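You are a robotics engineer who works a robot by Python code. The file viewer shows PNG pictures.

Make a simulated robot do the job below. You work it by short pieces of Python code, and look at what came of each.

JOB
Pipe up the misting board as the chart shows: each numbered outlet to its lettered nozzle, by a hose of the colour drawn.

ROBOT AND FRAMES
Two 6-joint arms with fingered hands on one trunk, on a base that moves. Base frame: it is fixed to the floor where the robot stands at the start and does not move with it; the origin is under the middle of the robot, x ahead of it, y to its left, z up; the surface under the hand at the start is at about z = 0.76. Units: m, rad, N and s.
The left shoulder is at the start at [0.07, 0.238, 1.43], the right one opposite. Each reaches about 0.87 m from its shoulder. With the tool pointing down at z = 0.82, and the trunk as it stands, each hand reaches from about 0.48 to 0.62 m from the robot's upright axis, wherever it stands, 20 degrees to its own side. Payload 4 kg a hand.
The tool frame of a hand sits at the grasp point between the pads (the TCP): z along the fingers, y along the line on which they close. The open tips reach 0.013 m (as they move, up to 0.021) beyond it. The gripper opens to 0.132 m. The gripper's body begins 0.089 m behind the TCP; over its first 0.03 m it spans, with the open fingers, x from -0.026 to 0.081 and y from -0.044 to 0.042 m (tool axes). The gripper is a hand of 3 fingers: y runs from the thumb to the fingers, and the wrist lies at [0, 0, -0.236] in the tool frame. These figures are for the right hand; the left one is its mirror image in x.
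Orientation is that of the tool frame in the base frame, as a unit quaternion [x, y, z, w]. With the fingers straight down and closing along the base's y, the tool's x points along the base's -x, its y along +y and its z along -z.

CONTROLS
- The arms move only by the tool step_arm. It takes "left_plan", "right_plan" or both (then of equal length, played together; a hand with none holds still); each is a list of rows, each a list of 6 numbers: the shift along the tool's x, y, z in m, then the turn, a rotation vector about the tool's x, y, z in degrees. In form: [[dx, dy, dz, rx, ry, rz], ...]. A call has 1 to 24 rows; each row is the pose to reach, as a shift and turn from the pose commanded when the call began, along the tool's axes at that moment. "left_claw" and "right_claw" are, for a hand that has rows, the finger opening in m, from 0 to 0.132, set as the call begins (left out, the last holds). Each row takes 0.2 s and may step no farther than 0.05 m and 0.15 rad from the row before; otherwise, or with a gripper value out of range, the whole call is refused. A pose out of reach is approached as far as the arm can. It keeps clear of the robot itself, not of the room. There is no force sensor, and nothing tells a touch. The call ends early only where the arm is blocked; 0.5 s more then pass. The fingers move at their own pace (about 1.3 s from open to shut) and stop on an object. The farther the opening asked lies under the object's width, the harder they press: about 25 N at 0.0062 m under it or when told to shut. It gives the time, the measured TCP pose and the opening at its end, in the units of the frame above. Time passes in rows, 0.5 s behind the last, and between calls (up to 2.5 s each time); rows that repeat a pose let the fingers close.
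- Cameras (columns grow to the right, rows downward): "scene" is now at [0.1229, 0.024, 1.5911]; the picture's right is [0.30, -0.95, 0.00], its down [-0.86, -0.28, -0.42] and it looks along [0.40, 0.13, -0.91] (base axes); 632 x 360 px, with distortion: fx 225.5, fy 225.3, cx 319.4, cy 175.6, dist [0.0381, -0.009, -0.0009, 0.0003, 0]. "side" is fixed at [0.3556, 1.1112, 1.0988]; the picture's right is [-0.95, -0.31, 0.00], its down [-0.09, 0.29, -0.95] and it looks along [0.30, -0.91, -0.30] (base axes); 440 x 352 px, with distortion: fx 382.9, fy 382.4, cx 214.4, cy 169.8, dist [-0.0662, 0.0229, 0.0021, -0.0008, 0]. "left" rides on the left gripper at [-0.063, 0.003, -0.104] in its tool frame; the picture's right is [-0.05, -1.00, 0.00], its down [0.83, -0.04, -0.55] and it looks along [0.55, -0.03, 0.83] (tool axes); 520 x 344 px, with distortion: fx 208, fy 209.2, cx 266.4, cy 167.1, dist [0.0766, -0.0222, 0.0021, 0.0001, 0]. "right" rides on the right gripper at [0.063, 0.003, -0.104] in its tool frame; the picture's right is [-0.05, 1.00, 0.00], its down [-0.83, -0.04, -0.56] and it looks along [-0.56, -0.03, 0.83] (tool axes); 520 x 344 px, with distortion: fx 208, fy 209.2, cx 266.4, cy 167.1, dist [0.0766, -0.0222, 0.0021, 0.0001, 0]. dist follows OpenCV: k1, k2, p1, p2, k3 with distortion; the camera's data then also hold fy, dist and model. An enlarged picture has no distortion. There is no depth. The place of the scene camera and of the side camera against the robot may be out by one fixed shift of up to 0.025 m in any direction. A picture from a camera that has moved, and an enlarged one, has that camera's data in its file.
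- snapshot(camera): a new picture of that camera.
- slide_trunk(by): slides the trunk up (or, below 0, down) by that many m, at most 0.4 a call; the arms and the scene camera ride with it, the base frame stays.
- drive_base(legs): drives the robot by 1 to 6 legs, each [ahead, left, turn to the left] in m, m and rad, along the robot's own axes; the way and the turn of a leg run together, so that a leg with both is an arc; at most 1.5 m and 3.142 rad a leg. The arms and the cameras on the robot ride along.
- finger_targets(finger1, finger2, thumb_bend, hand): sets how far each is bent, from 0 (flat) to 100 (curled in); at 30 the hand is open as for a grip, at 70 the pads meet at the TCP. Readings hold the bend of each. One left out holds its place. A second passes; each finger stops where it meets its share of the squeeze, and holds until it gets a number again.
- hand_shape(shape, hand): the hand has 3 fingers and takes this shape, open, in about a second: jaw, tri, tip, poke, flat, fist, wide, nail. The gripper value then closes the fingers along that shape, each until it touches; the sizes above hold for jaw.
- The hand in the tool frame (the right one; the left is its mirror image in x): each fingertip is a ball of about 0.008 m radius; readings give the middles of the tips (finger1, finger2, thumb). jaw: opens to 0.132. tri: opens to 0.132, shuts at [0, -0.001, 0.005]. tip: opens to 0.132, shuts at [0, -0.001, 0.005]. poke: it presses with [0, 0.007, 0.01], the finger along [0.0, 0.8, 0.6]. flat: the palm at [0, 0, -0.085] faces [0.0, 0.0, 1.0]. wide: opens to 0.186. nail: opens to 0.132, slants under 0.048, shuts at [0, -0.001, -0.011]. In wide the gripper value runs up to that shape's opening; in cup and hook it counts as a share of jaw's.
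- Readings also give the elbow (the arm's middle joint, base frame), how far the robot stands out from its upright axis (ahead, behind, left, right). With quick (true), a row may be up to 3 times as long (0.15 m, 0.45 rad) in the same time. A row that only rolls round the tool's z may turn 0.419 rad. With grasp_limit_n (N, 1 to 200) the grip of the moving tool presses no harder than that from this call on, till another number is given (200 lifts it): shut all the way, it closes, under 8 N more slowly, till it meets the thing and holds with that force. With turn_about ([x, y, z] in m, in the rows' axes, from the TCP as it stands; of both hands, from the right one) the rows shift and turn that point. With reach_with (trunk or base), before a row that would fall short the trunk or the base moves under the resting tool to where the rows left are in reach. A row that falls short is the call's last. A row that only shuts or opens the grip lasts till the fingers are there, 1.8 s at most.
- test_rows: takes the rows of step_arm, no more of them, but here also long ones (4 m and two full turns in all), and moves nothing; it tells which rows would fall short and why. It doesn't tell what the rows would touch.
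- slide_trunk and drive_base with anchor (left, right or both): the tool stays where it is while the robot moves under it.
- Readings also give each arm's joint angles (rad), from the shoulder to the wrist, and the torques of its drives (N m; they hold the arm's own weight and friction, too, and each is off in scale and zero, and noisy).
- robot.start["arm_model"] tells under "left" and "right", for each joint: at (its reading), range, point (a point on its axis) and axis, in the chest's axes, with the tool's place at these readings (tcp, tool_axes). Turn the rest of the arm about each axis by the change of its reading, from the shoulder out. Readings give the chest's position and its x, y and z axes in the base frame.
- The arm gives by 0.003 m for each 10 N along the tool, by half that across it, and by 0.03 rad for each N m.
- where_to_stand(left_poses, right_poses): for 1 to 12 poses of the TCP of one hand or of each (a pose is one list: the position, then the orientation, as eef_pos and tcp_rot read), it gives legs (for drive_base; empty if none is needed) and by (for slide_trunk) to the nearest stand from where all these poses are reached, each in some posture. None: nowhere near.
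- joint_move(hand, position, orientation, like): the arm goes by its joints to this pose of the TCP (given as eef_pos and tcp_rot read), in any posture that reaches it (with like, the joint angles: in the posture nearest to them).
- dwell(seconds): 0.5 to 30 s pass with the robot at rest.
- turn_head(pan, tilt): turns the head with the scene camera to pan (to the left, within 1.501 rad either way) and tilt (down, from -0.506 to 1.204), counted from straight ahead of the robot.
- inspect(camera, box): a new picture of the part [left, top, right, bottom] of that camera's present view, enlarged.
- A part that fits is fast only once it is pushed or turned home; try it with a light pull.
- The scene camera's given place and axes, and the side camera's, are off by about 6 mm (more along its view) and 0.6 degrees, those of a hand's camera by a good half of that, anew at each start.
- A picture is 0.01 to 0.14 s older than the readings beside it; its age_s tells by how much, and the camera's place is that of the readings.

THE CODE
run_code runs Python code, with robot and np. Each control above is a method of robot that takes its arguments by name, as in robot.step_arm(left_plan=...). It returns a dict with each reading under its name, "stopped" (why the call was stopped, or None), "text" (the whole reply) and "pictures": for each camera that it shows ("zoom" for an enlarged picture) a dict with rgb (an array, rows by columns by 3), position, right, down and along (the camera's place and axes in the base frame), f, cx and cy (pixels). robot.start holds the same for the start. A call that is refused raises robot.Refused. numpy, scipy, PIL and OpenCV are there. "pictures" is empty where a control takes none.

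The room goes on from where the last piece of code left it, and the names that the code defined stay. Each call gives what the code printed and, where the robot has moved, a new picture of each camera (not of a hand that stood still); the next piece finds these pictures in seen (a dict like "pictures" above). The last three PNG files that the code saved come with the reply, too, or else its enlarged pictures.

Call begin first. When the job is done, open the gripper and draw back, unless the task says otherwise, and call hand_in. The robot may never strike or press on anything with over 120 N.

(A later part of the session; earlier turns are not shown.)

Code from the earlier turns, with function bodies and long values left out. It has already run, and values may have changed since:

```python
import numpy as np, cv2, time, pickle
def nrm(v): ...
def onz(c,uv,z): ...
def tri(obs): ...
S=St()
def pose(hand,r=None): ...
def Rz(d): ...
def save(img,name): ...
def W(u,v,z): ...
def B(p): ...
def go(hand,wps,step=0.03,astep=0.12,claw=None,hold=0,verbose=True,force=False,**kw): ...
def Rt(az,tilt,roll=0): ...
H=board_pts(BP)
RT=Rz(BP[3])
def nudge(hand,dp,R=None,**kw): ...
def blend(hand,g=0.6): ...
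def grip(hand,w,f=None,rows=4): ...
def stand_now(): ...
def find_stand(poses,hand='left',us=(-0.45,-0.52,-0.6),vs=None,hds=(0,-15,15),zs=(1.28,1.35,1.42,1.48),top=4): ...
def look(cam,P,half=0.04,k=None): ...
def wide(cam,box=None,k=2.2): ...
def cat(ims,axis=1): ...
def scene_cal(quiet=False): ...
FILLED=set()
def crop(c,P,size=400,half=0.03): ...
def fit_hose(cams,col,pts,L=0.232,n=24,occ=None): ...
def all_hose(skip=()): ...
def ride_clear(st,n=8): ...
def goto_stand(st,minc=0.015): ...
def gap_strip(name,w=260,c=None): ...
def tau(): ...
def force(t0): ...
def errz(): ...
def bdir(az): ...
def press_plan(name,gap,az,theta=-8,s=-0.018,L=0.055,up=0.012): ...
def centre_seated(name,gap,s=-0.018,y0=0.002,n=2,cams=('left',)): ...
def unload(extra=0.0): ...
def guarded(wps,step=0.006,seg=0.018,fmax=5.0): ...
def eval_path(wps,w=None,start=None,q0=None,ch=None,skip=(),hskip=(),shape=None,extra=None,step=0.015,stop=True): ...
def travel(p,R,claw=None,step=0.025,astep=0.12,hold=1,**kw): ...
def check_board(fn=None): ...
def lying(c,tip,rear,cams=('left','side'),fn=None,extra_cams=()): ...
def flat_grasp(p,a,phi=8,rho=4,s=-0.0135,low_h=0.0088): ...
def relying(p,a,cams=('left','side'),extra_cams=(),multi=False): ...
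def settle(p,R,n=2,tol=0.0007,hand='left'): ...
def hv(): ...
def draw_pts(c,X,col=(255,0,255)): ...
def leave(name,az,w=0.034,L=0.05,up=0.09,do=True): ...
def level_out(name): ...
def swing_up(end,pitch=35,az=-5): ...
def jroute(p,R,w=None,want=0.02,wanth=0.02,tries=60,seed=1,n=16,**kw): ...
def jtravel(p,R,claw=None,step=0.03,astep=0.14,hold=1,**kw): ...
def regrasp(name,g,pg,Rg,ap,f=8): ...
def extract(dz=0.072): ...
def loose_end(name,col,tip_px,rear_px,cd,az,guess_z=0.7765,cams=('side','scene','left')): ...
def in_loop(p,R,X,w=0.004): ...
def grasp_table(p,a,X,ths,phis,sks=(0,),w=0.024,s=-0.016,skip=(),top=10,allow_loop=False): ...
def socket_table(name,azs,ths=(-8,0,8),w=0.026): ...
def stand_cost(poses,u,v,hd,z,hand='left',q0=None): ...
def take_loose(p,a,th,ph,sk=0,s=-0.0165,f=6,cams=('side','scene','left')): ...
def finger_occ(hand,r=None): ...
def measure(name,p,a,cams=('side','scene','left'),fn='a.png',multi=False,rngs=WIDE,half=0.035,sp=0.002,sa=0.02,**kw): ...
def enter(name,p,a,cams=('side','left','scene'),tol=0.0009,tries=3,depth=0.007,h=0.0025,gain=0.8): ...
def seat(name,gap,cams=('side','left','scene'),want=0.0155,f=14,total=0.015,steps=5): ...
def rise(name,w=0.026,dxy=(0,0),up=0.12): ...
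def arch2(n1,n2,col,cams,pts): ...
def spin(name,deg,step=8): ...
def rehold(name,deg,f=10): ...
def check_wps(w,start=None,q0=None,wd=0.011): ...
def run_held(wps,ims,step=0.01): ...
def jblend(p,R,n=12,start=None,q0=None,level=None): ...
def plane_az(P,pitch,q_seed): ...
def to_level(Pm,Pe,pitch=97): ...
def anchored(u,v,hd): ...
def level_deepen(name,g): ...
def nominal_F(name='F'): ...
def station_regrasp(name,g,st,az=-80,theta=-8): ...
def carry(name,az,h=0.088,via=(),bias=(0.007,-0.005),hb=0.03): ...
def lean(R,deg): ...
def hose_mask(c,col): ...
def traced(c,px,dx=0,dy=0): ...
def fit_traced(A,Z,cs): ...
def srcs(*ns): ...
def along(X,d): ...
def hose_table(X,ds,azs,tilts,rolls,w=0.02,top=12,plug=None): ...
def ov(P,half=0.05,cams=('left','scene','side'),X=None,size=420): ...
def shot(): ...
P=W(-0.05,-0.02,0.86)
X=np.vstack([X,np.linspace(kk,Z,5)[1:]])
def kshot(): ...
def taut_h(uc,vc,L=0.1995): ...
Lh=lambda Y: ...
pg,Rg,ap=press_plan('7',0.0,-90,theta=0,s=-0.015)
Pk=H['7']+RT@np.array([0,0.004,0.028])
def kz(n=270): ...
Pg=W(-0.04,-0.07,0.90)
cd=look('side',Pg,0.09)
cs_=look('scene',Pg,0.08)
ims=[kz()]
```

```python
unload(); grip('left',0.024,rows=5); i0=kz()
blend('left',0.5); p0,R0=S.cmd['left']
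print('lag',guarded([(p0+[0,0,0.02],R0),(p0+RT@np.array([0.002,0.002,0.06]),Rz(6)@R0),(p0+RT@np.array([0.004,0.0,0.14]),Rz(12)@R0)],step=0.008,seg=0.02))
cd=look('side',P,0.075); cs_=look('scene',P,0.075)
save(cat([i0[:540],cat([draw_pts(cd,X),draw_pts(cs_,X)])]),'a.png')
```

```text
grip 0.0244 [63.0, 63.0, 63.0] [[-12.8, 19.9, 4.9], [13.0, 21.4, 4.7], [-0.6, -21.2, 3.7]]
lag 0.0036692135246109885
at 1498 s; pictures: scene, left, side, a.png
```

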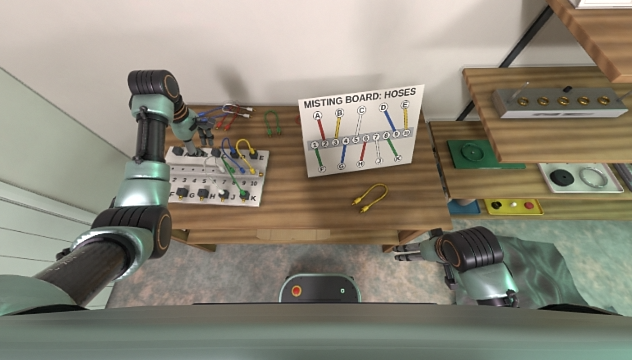

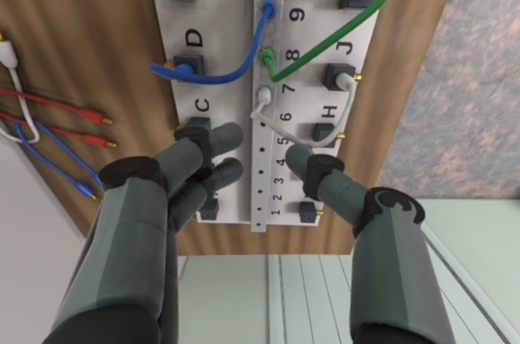

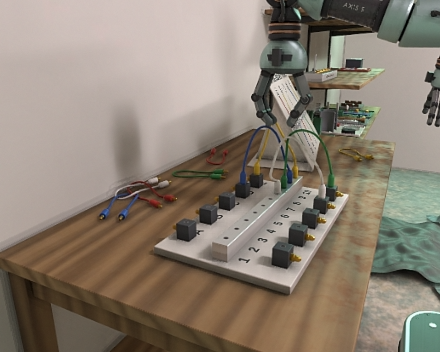

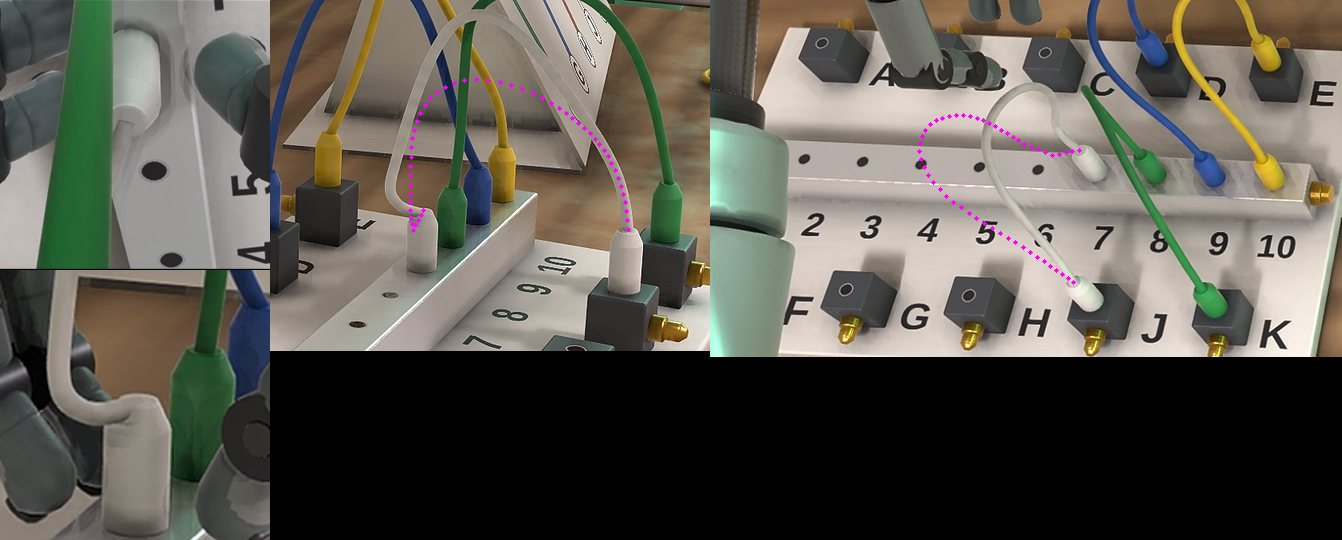

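```python
A=H['J']+[0,0,0.028]; Z=H['7']+[0,0,0.028]
t1=traced(cd,[(628,230),(618,185),(592,130),(555,70),(520,30),(482,14),(447,30),(420,75),(400,135),(392,185),(400,205),(422,212)],dx=270)
t2=traced(cs_,[(1076,283),(1045,245),(1010,200),(990,160),(988,125),(1005,97),(1030,86),(1050,97),(1055,120),(1060,138),(1068,146),(1080,150)],dx=710)
pts=[A]+[tri([(c,c['poly'][k]) for c in (t1,t2)])[0] for k in(12,24,36,48,60,68)]+[Z]
X=fit_hose([t1,t2],'white',pts,L=0.24,occ=[(np.zeros(3),0.001)]); HOSES['cur']=X
print(np.round(B(X[::4]),3).tolist())
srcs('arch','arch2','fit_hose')
G=fit_hose([look('side',Pg,0.09),look('scene',Pg,0.08)],'green',list(HOSES['8'][::8])+[HOSES['8'][-1]],occ=finger_occ('left'))
print(np.round(B(G[::6]),3).tolist(),np.round(B(HOSES['8'][::6]),3).tolist())
HOSES['8']=G
save(cat([draw_pts(cd,np.vstack([X,G])),draw_pts(cs_,np.vstack([X,G]))]),'a.png')
oth=all_hose(('cur',))
for az in range(-260,-99,20):
    row=[]
    for th in(-16,-8,0,8):
        pg,Rg,_=press_plan('J',0.0,az,theta=th,s=-0.016)
        row.append((th,round(clearance(pg,Rg,0.02,skip=('J',))[0]*1000),round(hose_clear(pg,Rg,X[2:],0.02)*1000),round(hose_clear(pg,Rg,oth,0.02)*1000)))
    print(az,row)
```

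```text
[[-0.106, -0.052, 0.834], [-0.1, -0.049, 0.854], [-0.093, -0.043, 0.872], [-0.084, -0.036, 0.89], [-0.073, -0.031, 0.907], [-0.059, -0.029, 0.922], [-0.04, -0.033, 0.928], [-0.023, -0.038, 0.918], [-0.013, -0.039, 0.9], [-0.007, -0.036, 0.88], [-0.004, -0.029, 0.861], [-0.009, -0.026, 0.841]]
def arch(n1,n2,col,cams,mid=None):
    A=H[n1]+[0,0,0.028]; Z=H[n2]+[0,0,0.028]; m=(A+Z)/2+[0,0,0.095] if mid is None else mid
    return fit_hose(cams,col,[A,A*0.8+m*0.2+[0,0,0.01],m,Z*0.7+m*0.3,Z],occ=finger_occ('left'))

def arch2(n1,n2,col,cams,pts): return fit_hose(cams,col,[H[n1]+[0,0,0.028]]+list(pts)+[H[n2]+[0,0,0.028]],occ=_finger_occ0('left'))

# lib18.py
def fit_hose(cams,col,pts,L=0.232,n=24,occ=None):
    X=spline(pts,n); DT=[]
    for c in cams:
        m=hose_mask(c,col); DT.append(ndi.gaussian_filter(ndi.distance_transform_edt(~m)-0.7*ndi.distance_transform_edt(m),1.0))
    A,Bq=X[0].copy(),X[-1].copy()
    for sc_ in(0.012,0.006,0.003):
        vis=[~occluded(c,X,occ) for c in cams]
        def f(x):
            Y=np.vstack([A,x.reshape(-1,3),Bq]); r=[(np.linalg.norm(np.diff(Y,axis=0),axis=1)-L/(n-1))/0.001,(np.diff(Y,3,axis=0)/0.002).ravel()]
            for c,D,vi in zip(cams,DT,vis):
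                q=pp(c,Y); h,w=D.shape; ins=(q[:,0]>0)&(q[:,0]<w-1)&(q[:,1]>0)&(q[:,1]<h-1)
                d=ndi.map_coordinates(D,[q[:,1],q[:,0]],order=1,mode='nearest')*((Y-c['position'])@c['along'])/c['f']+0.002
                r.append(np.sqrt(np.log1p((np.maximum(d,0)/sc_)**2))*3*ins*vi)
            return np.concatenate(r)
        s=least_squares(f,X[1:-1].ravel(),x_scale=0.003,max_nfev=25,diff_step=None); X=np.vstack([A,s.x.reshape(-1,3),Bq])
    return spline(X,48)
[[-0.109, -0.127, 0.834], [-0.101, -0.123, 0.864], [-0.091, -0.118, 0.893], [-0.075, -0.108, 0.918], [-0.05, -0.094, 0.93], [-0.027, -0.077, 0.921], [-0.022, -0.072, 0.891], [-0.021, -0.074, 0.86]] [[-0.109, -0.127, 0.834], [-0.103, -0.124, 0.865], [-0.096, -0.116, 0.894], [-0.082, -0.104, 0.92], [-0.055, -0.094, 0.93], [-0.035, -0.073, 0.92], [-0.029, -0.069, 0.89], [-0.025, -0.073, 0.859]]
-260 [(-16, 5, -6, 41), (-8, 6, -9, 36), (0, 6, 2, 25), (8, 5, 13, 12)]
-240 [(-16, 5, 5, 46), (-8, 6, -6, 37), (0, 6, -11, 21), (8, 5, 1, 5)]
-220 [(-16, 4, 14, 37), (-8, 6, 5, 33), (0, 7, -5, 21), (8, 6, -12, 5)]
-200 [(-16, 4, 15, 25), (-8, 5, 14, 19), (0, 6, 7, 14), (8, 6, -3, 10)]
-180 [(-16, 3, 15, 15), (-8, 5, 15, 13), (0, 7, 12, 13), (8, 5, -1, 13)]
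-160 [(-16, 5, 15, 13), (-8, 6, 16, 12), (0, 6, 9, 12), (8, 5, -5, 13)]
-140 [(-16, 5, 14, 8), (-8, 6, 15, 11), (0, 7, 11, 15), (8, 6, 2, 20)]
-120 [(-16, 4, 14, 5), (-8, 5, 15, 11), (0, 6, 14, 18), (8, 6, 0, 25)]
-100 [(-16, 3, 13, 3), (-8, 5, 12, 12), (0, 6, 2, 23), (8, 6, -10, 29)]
at 1498 s; pictures: a.png
```

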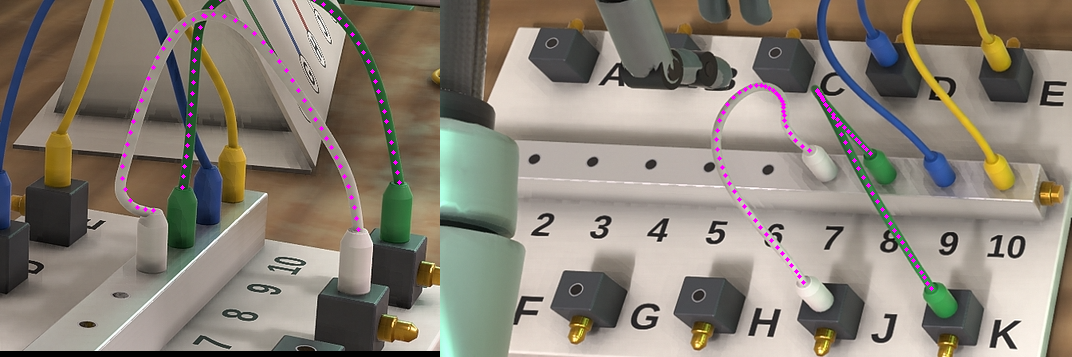

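```python
pg,Rg,ap=press_plan('J',0.0,-128,theta=-8,s=-0.016)
print(stand_cost([(pg,Rg),press_plan('J',0.0,-200,theta=-8,s=-0.016)[:2]],*stand_now()))
travel(pg+bdir(-150)*0.03+[0,0,0.14],Rg,claw=0.024)
w=[(pg+bdir(-150)*0.012+[0,0,0.04],Rg),(pg,Rg)]; print(eval_path(w,skip=('J',)))
go('left',w,step=0.012,hold=3)
im=centre_seated('J',0.0,s=-0.016)
grip('left',0,f=10,rows=6); nudge('left',[0,0,-0.0015],step=0.001,verbose=False)
def shot(n=330): return cat([crop(look('scene',P,0.075),P+[0,0,0.01],n,0.075),crop(look('side',P,0.075),P+[0,0,0.01],n,0.075)],0)
ims=[shot()]
for i in range(3): spin('J',-24); ims.append(shot())
save(cat(ims),'a.png')
```

```text
(4.940051538725033e-06, [array([ 0.033 ,  0.2388,  0.    ,  1.5388,  0.1349, -1.4818, -0.7208]), array([ 0.0167,  0.3458,  0.    ,  1.5207,  0.4044, -1.4146, -1.9967])])
route try 0 clear 113.0 hoses 18.2 qc 0.00 [ 0.04  0.34  0.    1.98  0.25 -1.91 -0.62]
left B [-0.1365 -0.0649  0.9656] err mm [-2.4 -0.4 -1. ] deg [-0.07 -0.01  0.14] w 0.0249 q [ 0.03  0.33  0.    1.99  0.24 -1.92 -0.61]
{'c': np.float64(0.00627661828147403), 'hc': np.float64(0.002532568429536791), 'qc': 0, 'q': array([ 0.0665,  0.233 ,  0.    ,  1.5015,  0.1293, -1.4772, -0.7286]), 'n': 10}
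left B [-0.1086 -0.0509  0.8261] err mm [-1.1 -0.2 -0.5] deg [-0.08 -0.01  0.25] w 0.0249 q [ 0.06  0.24  0.    1.51  0.13 -1.48 -0.72]
  off [ 0.5  0.8 -0.4] [(22, 38)]
  off [ 0.2  0.3 -1.2] [(25, 38)]
grip 0.0029 [70.0, 69.0, 69.0] [[-11.8, 8.2, 4.8], [12.7, 10.8, 4.5], [-0.6, -11.0, 3.2]]
lag [-1.6  1.6  0.3] [ 0.2 -0.1  0. ] [[-11.8, 8.2, 4.8], [11.9, 10.3, 5.3], [-0.6, -9.8, 4.4]]
lag [-2.  2.  0.] [-0.2  0.2 -0.1] [[-11.9, 6.7, 4.9], [11.9, 10.3, 5.3], [-0.6, -9.8, 4.4]]
lag [-0.7  1.6 -0.7] [ 0.1 -0.1  0.1] [[-11.9, 6.7, 4.9], [11.9, 10.3, 5.3], [-0.6, -9.8, 4.4]]
at 1513 s; pictures: scene, left, side, a.png
```

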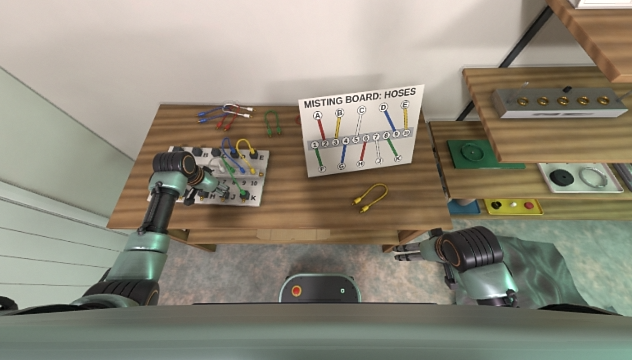

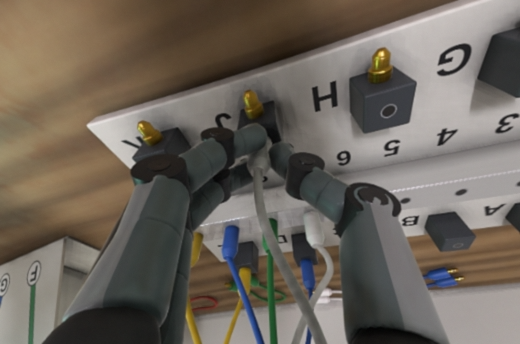

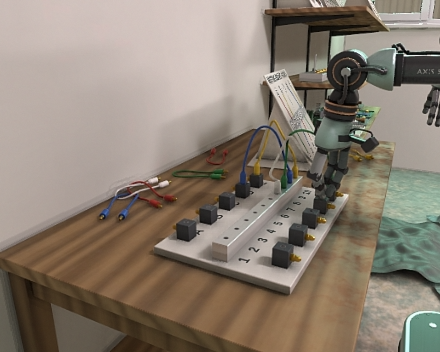

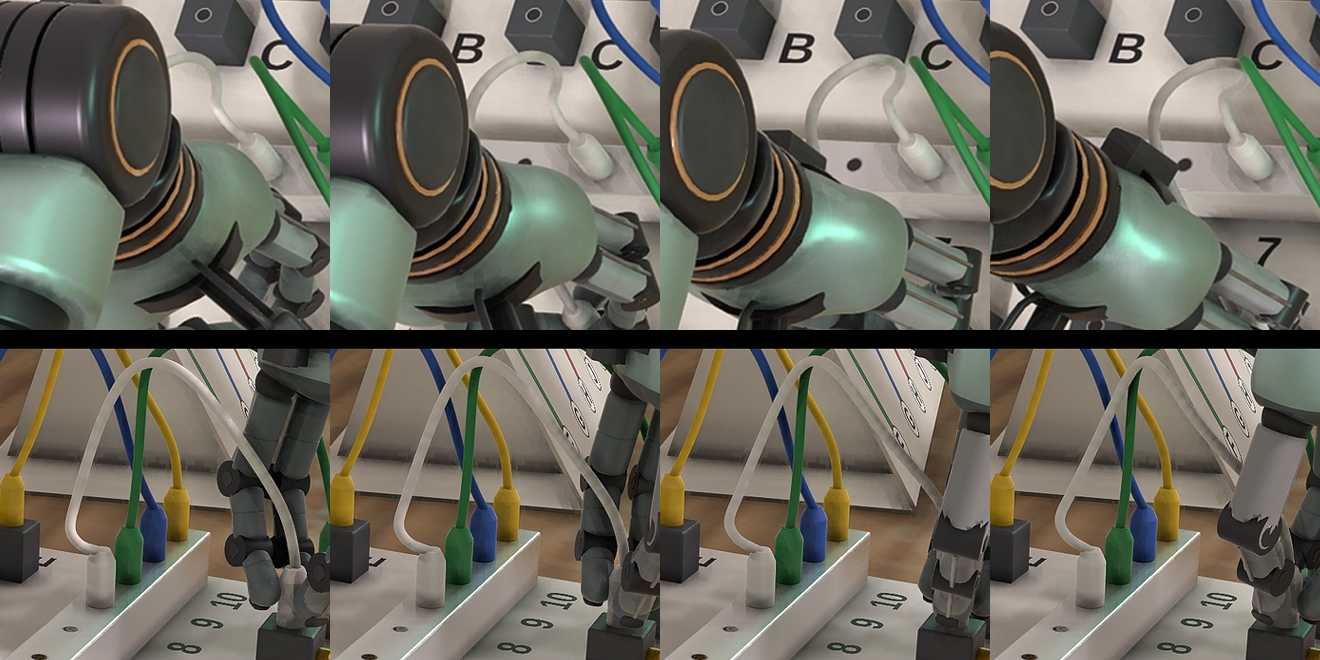

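```python
spin('J',48)
nudge('left',[0,0,-0.003],step=0.0015,hold=2,verbose=False)
w=leave('J',-152,w=0.026,L=0.035,up=0.11)
cd=look('side',P,0.075); cs_=look('scene',P,0.075)
save(cat([draw_pts(cd,X),draw_pts(cs_,X),gap_strip('7',350),gap_strip('J',350)]),'a.png')
```

```text
lag [-2.2  0.3 -1.2] [-0.3  0.1  0.1] [[-12.1, 6.1, 4.2], [11.9, 10.3, 5.3], [-0.6, -9.8, 4.4]]
grip 0.0262 [62.0, 62.0, 62.0] [[-11.8, 21.1, 4.5], [11.9, 21.3, 5.1], [-0.3, -21.8, 3.9]]
leave clear 13.0 hoses 7.1 qc 0.0
lag 0.0023833130123465246
lag 0.0031492503517150964
at 1524 s; pictures: scene, left, side, a.png
```

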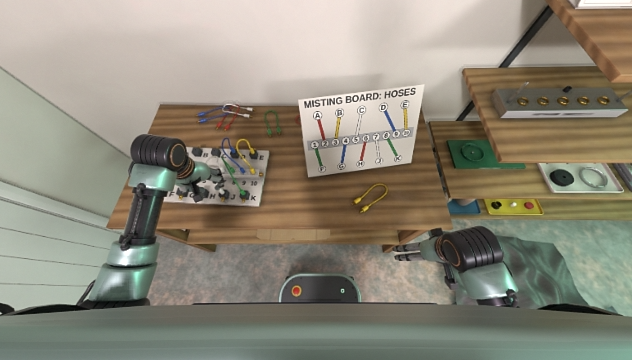

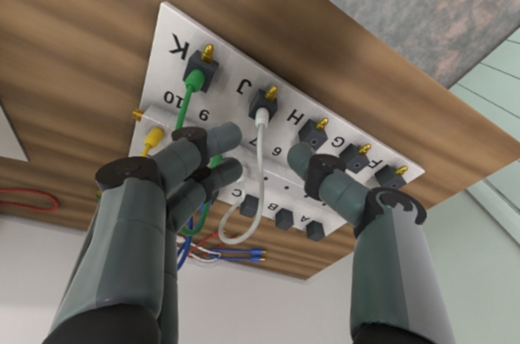

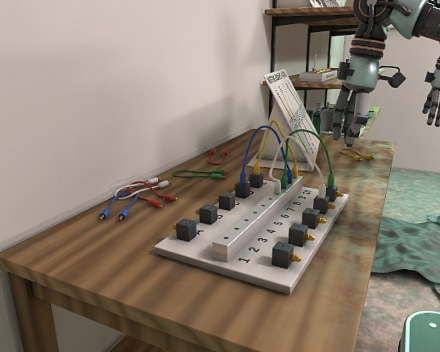

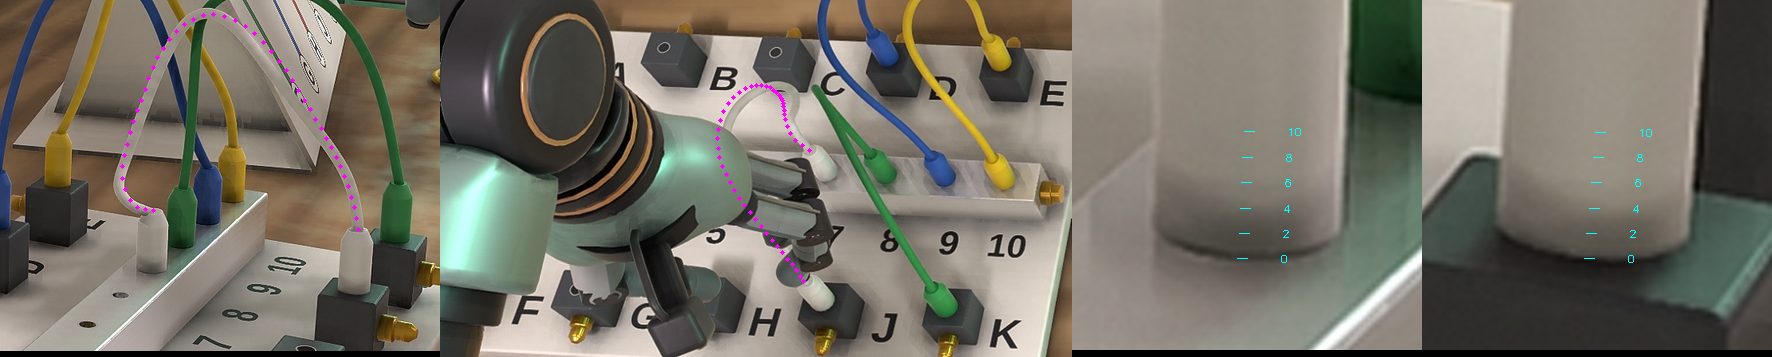

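```python
X=X.copy(); wgt=np.sin(np.linspace(0,np.pi,48))**2; X[:,:]+=wgt[:,None]*(RT@np.array([0.0,-0.007,0])); HOSES['cur']=X
k=X[:,2].argmax()-1; ap_=X[k]; tg=nrm(X[k+2]-X[k-2]); az=np.degrees(np.arctan2(*(tg@RT)[1::-1])); print(k,B(ap_),az)
Rg=Rt(np.clip(az,-10,10),0); pg=ap_+[0,0,-0.012]
print(hose_clear(pg,Rg,X,0.024),hose_clear(pg,Rg,all_hose(('cur',)),0.024))
travel(pg+[0,0,0.045],Rg,claw=0.024)
save(cat([draw_pts(look('left',ap_,0.05),X),draw_pts(look('scene',P,0.075),X)]),'a.png')
```

```text
22 [-0.0501 -0.0378  0.9268] -12.570023234632645
0.011167583621000987 0.010443196952356607
route try 1 clear 95.5 hoses 16.0 qc 0.00 [ 0.36  0.34  0.    1.51  0.34 -1.88  1.37]
left B [-0.0498 -0.0367  0.9586] err mm [ 0.3  1.1 -1.2] deg [0.23 0.11 0.11] w 0.0246 q [ 0.36  0.34  0.    1.52  0.33 -1.88  1.37]
at 1531 s; pictures: scene, left, side, a.png
```

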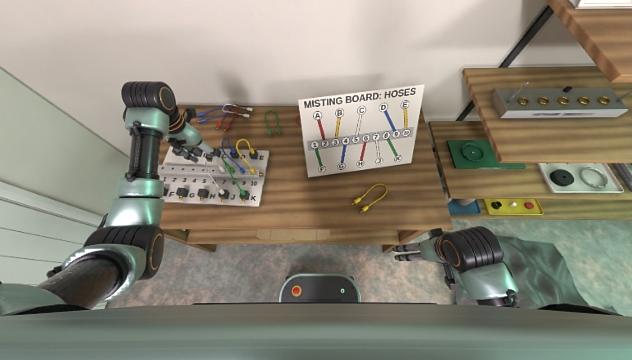

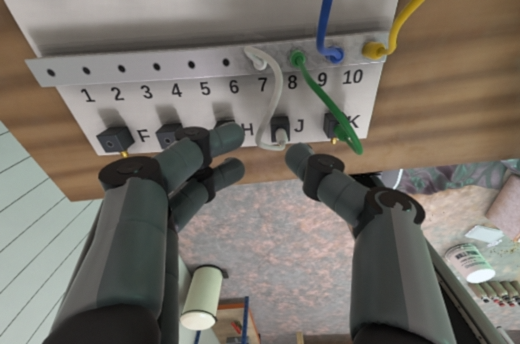

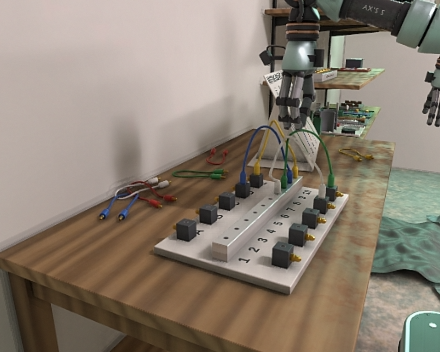

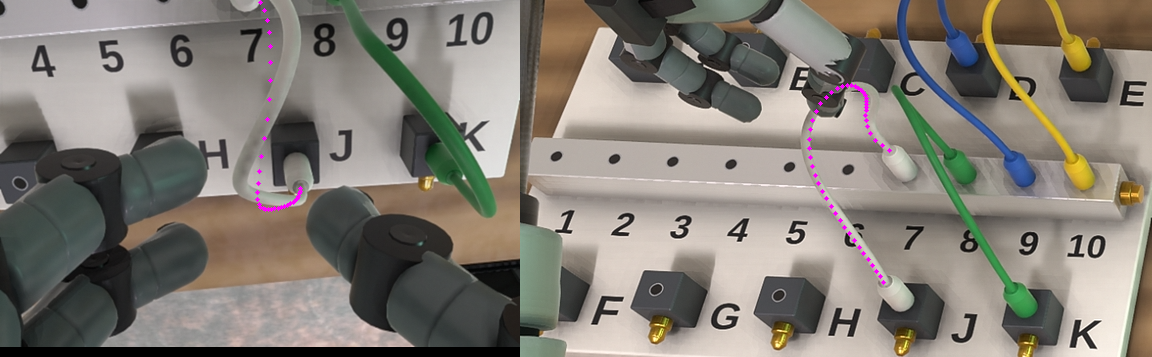

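```python
go('left',(pg,Rg),step=0.01,hold=2,verbose=False); grip('left',0,f=3,rows=9)
go('left',(W(-0.058,-0.042,0.924),Rt(3,0)),step=0.005,hold=3,verbose=False)
t0=tau(); z0=errz(); ims=[]
def ksh(): return cat([crop(look('left',Pk,0.035),Pk,260,0.035),crop(look('side',P,0.07),P+[0,0,0.01],260,0.07)],0)
ims=[ksh()]
for i in range(5):
    nudge('left',RT@np.array([-0.001,0,0.003]),step=0.003,hold=3,verbose=False); F=force(t0)
    print(B(pose('left')[0]),'F',np.round(F,1),'lag',round((errz()-z0)*1000,1)); ims.append(ksh())
    if F[2]>3.0: break
save(cat(ims),'a.png')
```

```text
grip 0.0002 [71.0, 71.0, 70.0] [[-11.2, 2.9, 5.9], [12.1, 5.4, 5.9], [0.0, -4.0, 4.7]]
[-0.0607 -0.0411  0.9248] F [ 0.8 -0.1  1.3] lag -2.3
[-0.0607 -0.0425  0.9277] F [0.5 0.5 2.6] lag -2.4
[-0.0607 -0.0409  0.9322] F [-0.   0.9  5. ] lag -0.9
at 1539 s; pictures: scene, left, side, a.png
```

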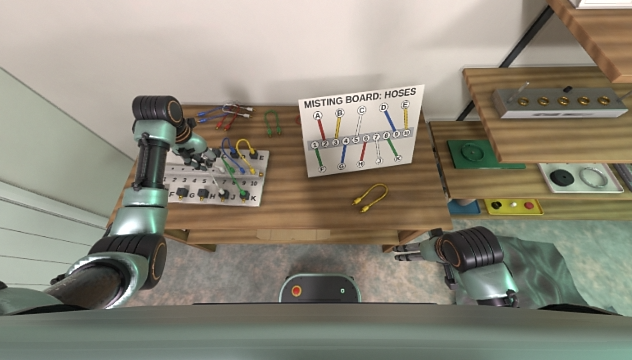

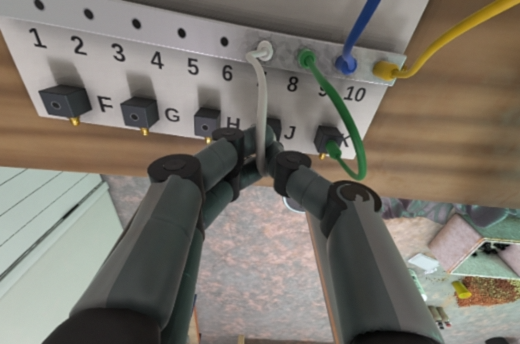

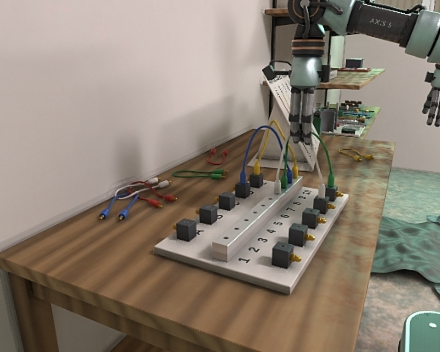

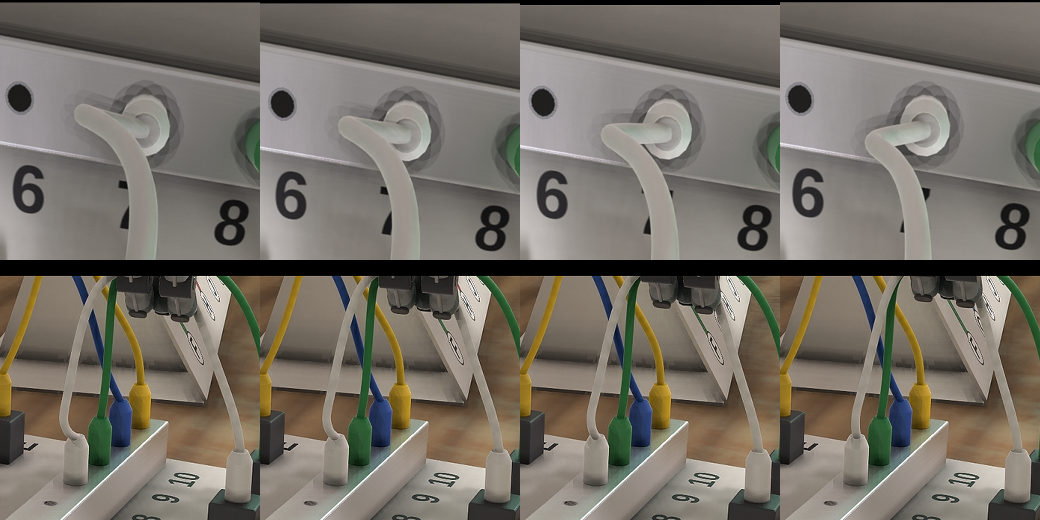

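```python
go('left',(W(-0.053,-0.040,0.916),Rt(0,0)),step=0.005,hold=2,verbose=False)
grip('left',0.024,rows=6)
nudge('left',RT@np.array([0,0.0,0.045]),step=0.012,hold=1,verbose=False)
nudge('left',RT@np.array([0.0,0.10,0.01]),step=0.025,hold=2)
check_board()
cd=look('side',P,0.075); cs_=look('scene',P,0.075)
save(cat([draw_pts(cd,X),draw_pts(cs_,X),gap_strip('7',350),gap_strip('J',350)]),'a.png')
```

```text
grip 0.0231 [63.0, 63.0, 63.0] [[-11.7, 20.3, 4.9], [11.6, 19.7, 5.9], [-0.6, -20.7, 3.8]]
left B [-0.0528  0.061   0.9704] err mm [ 0.2  1.  -0.6] deg [-0.22 -0.13  0.14] w 0.0231 q [ 0.39  0.57  0.    1.38  0.55 -1.8   1.46]
board shift [-14.   20.1] turn -2.62 [(10, [-0.0, -0.0])]
at 1546 s; pictures: scene, left, side, a.png
```

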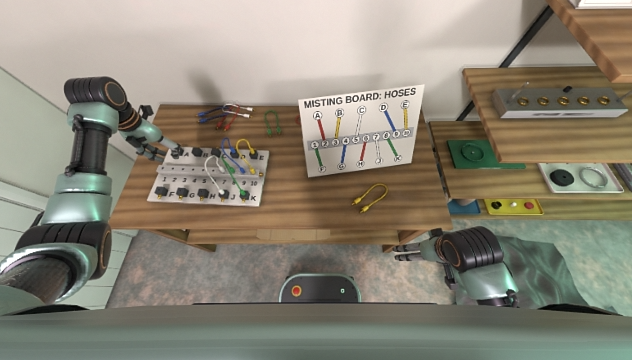

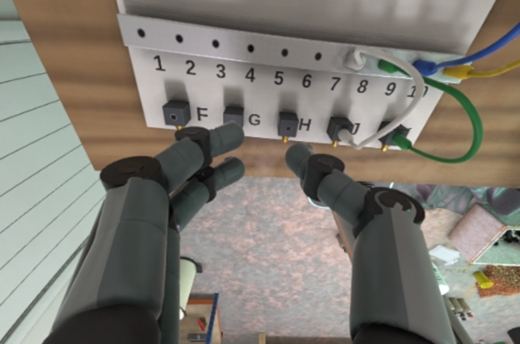

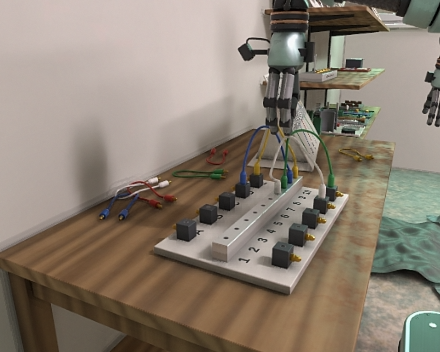

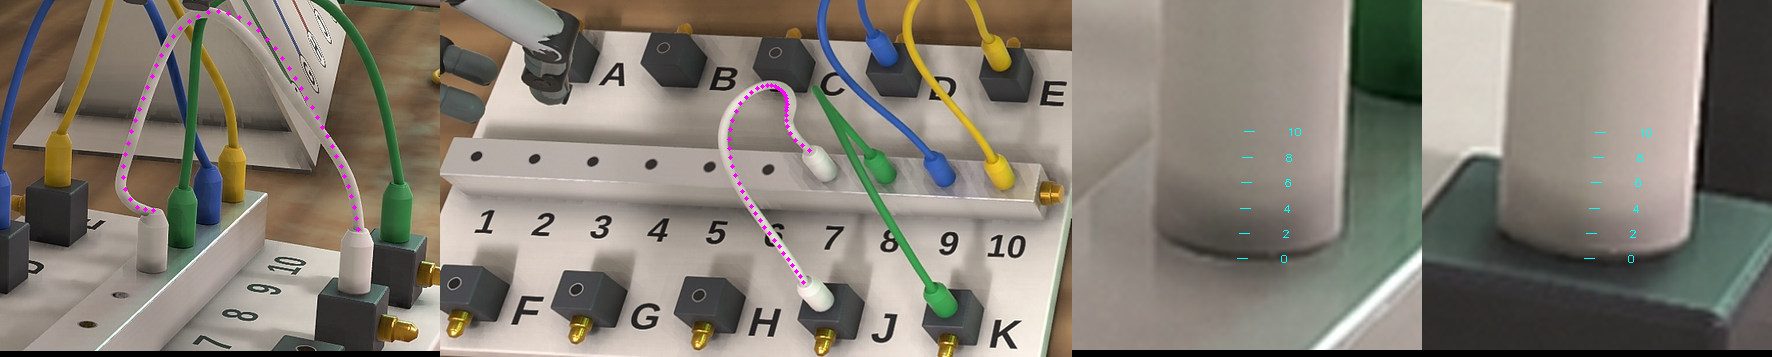

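```python
HOSES['7']=HOSES.pop('cur')
print(FILLED,list(HOSES))
Pp=W(0.25,0.02,0.77)
cd=look('side',Pp,0.10); cs_=look('scene',Pp,0.11)
save(cd['rgb'],'a.png'); save(cs_['rgb'],'b.png')
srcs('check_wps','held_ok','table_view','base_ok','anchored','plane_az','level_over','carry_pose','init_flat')
```

```text
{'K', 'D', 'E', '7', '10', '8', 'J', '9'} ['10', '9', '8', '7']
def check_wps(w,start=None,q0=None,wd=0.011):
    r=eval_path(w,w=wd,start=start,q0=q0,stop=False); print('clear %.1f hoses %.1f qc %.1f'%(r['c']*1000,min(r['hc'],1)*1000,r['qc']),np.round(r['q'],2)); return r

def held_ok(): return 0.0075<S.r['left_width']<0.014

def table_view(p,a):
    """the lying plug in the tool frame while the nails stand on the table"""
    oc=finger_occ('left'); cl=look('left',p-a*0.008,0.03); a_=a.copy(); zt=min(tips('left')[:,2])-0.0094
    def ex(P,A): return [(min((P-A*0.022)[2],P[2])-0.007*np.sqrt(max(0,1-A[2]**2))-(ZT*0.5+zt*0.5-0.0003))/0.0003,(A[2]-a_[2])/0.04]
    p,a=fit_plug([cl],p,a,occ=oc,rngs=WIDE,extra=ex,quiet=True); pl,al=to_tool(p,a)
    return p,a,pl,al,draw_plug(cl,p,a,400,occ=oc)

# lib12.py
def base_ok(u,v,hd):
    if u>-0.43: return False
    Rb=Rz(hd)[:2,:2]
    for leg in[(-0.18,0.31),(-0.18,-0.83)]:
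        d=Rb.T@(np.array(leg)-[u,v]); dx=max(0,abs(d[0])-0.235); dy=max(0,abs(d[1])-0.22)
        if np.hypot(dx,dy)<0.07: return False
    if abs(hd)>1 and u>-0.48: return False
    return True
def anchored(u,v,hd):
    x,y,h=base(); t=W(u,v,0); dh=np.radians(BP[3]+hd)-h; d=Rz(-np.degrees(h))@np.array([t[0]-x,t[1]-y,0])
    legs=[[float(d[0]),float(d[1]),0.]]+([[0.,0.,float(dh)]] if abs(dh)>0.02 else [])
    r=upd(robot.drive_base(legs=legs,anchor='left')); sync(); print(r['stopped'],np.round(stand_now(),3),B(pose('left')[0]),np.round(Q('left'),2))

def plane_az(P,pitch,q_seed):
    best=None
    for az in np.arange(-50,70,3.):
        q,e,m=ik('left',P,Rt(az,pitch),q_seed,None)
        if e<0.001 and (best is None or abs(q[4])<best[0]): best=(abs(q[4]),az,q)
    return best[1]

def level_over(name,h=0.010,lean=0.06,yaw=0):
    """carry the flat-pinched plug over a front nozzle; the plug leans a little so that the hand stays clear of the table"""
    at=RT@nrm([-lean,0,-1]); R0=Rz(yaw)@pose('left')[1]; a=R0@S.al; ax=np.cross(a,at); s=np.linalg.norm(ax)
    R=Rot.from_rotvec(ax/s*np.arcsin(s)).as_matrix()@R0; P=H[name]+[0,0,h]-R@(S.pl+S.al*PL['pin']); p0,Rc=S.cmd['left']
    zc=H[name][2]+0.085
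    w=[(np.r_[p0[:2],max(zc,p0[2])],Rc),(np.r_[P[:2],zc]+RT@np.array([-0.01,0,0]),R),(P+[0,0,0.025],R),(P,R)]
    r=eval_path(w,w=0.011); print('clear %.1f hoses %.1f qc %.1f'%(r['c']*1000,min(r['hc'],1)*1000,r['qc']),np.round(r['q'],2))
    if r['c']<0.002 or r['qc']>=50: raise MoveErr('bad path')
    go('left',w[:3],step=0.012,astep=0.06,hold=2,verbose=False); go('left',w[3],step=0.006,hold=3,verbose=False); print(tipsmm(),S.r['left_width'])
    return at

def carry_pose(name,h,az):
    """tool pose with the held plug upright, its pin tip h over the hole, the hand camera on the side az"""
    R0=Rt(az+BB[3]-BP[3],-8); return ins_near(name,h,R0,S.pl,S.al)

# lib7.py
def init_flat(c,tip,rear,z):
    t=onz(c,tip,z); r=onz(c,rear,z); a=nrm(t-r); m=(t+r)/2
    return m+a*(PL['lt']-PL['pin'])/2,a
at 1546 s; pictures: a.png, b.png
```

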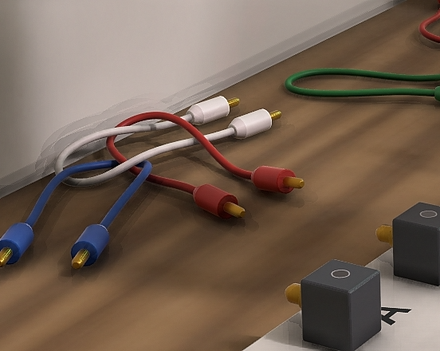

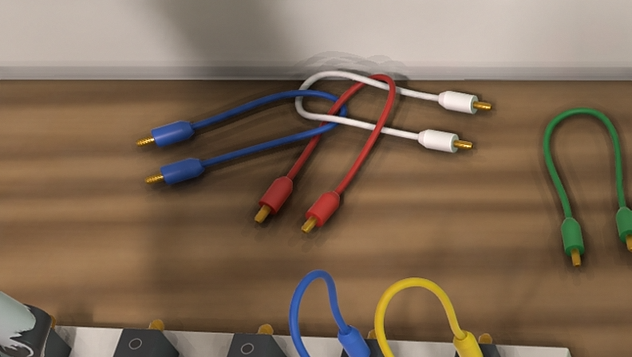

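```python
for nm,px in dict(r1=(322,208),r2=(277,192),b1=(182,171),b2=(172,133),w1=(457,102),w2=(438,140)).items(): print(nm,B(onz(cs_,px,0.767)))
hov=(W(0.19,0.01,0.90),Rt(0,20))
poses=[hov,(W(0.19,-0.0,0.772),Rt(-15,0)),(W(0.23,0.11,0.772),Rt(-80,0))]
st=find_stand(poses,us=(-0.44,-0.48),vs=(-0.1,-0.2,-0.3),hds=(0,-15,-22),zs=(1.25,1.29,1.33),top=6)
```

```text
r1 [0.2239 0.0095 0.767 ]
r2 [0.2389 0.0462 0.767 ]
b1 [0.2588 0.1225 0.767 ]
b2 [0.2963 0.1393 0.767 ]
w1 [ 0.3286 -0.0758  0.767 ]
w2 [ 0.2901 -0.0669  0.767 ]
0.99 0.0 (-0.48, -0.2, -22.0, 1.25) [ 0.67  0.58  0.    0.73  0.45 -1.49  0.13]
1.05 0.09 (-0.48, -0.2, -22.0, 1.29) [ 0.76  0.54  0.    0.47  0.4  -1.33  0.07]
1.09 0.0 (-0.48, -0.1, -15.0, 1.25) [ 0.86  0.25  0.    0.58  0.16 -1.46  0.22]
1.14 0.25 (-0.48, -0.2, -15.0, 1.25) [ 0.92  0.41  0.    0.42  0.25 -1.38  0.06]
1.17 0.0 (-0.48, -0.1, -22.0, 1.29) [ 0.71  0.39  0.    0.65  0.3  -1.41  0.25]
1.19 0.0 (-0.48, -0.1, -22.0, 1.25) [ 0.67  0.42  0.    0.85  0.33 -1.56  0.29]
at 1546 s; pictures: none, as the robot has not moved
```

```python
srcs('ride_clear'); print(B(pose('right')[0]))
travel(W(-0.02,0.08,1.10),Rt(10,30),claw=0.022)
print(ride_clear((-0.48,-0.18,-20,1.28)))
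goto_stand((-0.48,-0.18,-20,1.28))
travel(W(0.20,0.03,0.87),Rt(0,12)); scene_cal()
cl=wide('left',[110,0,420,205],k=1.7); save(cl['rgb'],'a.png')
```

```text
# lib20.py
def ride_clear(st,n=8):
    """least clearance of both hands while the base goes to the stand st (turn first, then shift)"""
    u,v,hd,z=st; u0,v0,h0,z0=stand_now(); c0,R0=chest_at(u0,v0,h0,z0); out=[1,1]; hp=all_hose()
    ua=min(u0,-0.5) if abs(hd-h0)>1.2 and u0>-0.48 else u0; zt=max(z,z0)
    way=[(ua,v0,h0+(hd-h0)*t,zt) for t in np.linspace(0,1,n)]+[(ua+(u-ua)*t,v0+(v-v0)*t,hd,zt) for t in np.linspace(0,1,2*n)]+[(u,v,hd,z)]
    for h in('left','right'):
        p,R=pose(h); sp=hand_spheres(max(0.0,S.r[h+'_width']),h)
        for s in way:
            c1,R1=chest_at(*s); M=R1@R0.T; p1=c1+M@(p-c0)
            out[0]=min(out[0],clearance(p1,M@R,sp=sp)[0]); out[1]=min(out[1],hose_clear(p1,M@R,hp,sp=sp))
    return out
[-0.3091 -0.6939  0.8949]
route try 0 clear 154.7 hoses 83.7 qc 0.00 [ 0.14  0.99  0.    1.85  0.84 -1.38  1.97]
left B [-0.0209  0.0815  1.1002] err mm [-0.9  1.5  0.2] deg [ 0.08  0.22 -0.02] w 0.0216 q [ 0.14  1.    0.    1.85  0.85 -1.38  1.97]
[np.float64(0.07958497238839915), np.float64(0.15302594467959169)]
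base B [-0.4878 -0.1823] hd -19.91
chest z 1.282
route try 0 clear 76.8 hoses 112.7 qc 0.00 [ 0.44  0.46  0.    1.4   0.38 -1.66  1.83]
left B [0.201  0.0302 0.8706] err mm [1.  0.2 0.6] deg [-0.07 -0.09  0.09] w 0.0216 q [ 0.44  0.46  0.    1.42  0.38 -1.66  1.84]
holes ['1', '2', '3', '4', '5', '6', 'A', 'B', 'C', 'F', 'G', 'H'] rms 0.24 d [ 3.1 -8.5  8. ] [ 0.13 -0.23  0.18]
at 1557 s; pictures: scene, right, left, side, a.png
```

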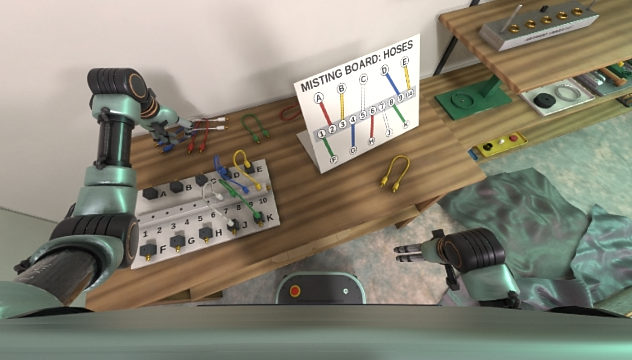

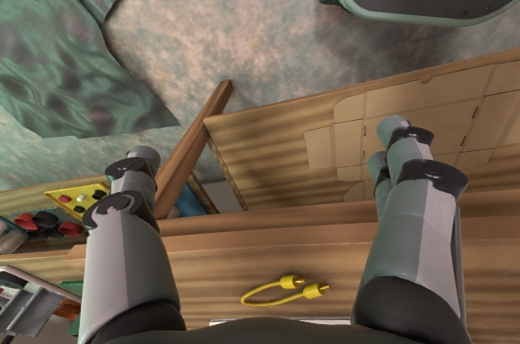

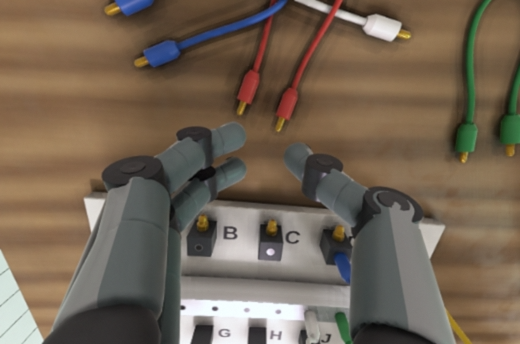

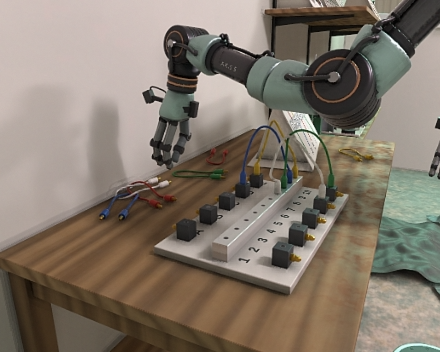

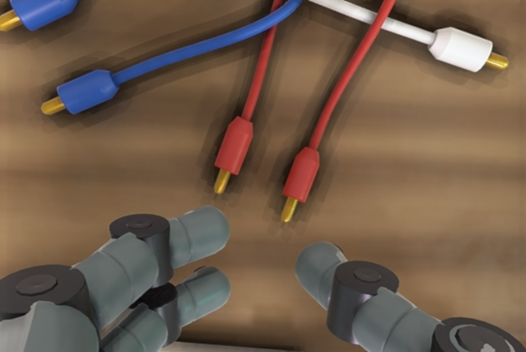

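```python
travel(W(0.25,0.02,0.86),Rt(0,42))
Pc=W(0.315,0.01,0.77)
cl=look('left',Pc,0.05); save(cl['rgb'],'a.png'); clw=look('left',W(0.28,0.03,0.77),0.10); save(clw['rgb'],'b.png'); save(look('side',Pc,0.04)['rgb'],'c.png')
```

```text
route try 0 clear 63.2 hoses 81.6 qc 0.00 [ 0.21  0.43  0.    1.53  0.17 -1.06  1.95]
left B [0.2496 0.0184 0.8599] err mm [-0.4 -1.6 -0.1] deg [-0.1   0.18  0.39] w 0.0216 q [ 0.21  0.43  0.    1.55  0.17 -1.07  1.96]
at 1560 s; pictures: scene, left, side, a.png, b.png, c.png
```

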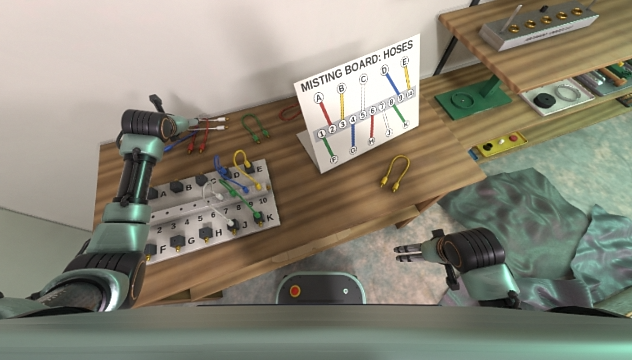

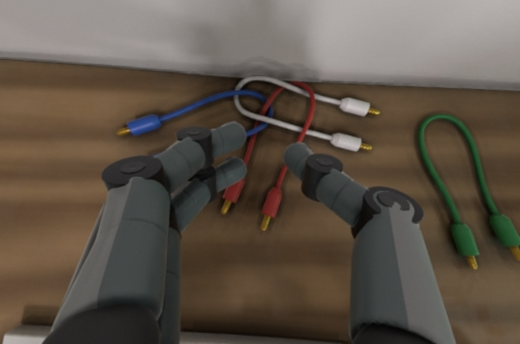

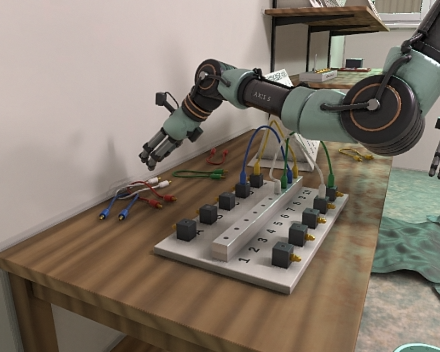

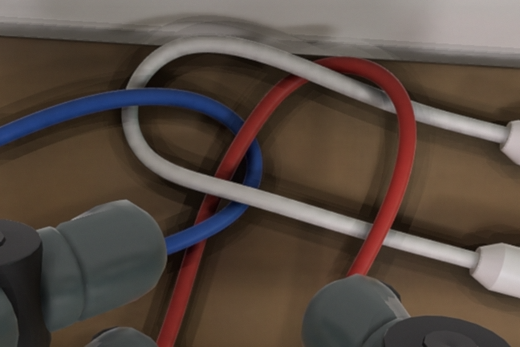

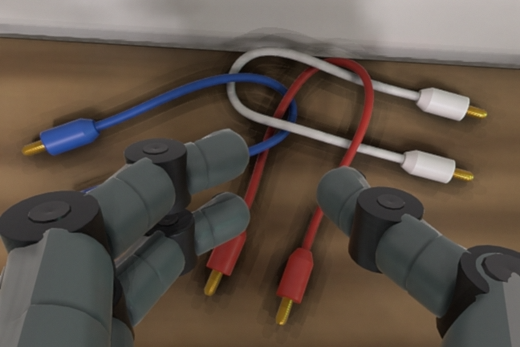

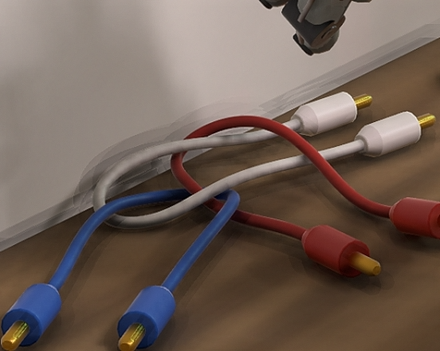

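```python
p,a,im=lying(clw,(282,322),(303,250),cams=('left','side','scene'))
pg,Rg,d=flat_grasp(p,a,phi=2,rho=1,s=-0.011); print(B(pg),a@RT,clearance(pg+[0,0,0.01],Rg,0.022))
travel(pg+[0,0,0.025],Rg,claw=0.022)
p,a,im2=relying(p,a,cams=('left','side'))
save(cat([im,im2],0),'a.png')
```

```text
score 10.05 plug B [0.2111 0.0101 0.7706] axis [-0.938  0.304  0.169] inl [(63, 67), (56, 71), (66, 67)] shift [[0.3, -1.0], [1.6, -0.4]]
[0.2217 0.0066 0.7745] [-0.9377  0.3037  0.1689] (np.float64(0.009787147798433152), 14)
route try 0 clear 24.8 hoses 71.9 qc 0.00 [ 0.8   0.31  0.    0.65  0.19 -1.51  1.36]
left B [0.2218 0.0061 0.7976] err mm [ 0.1 -0.5 -1.9] deg [ 0.07 -0.01  0.19] w 0.0216 q [ 0.78  0.31  0.    0.69  0.19 -1.53  1.37]
plug B [0.2109 0.0118 0.7699] axis [-0.938  0.301  0.175] inl [(55, 70), (47, 70)] shift [[-0.5, 0.4]]
at 1563 s; pictures: scene, left, side, a.png
```

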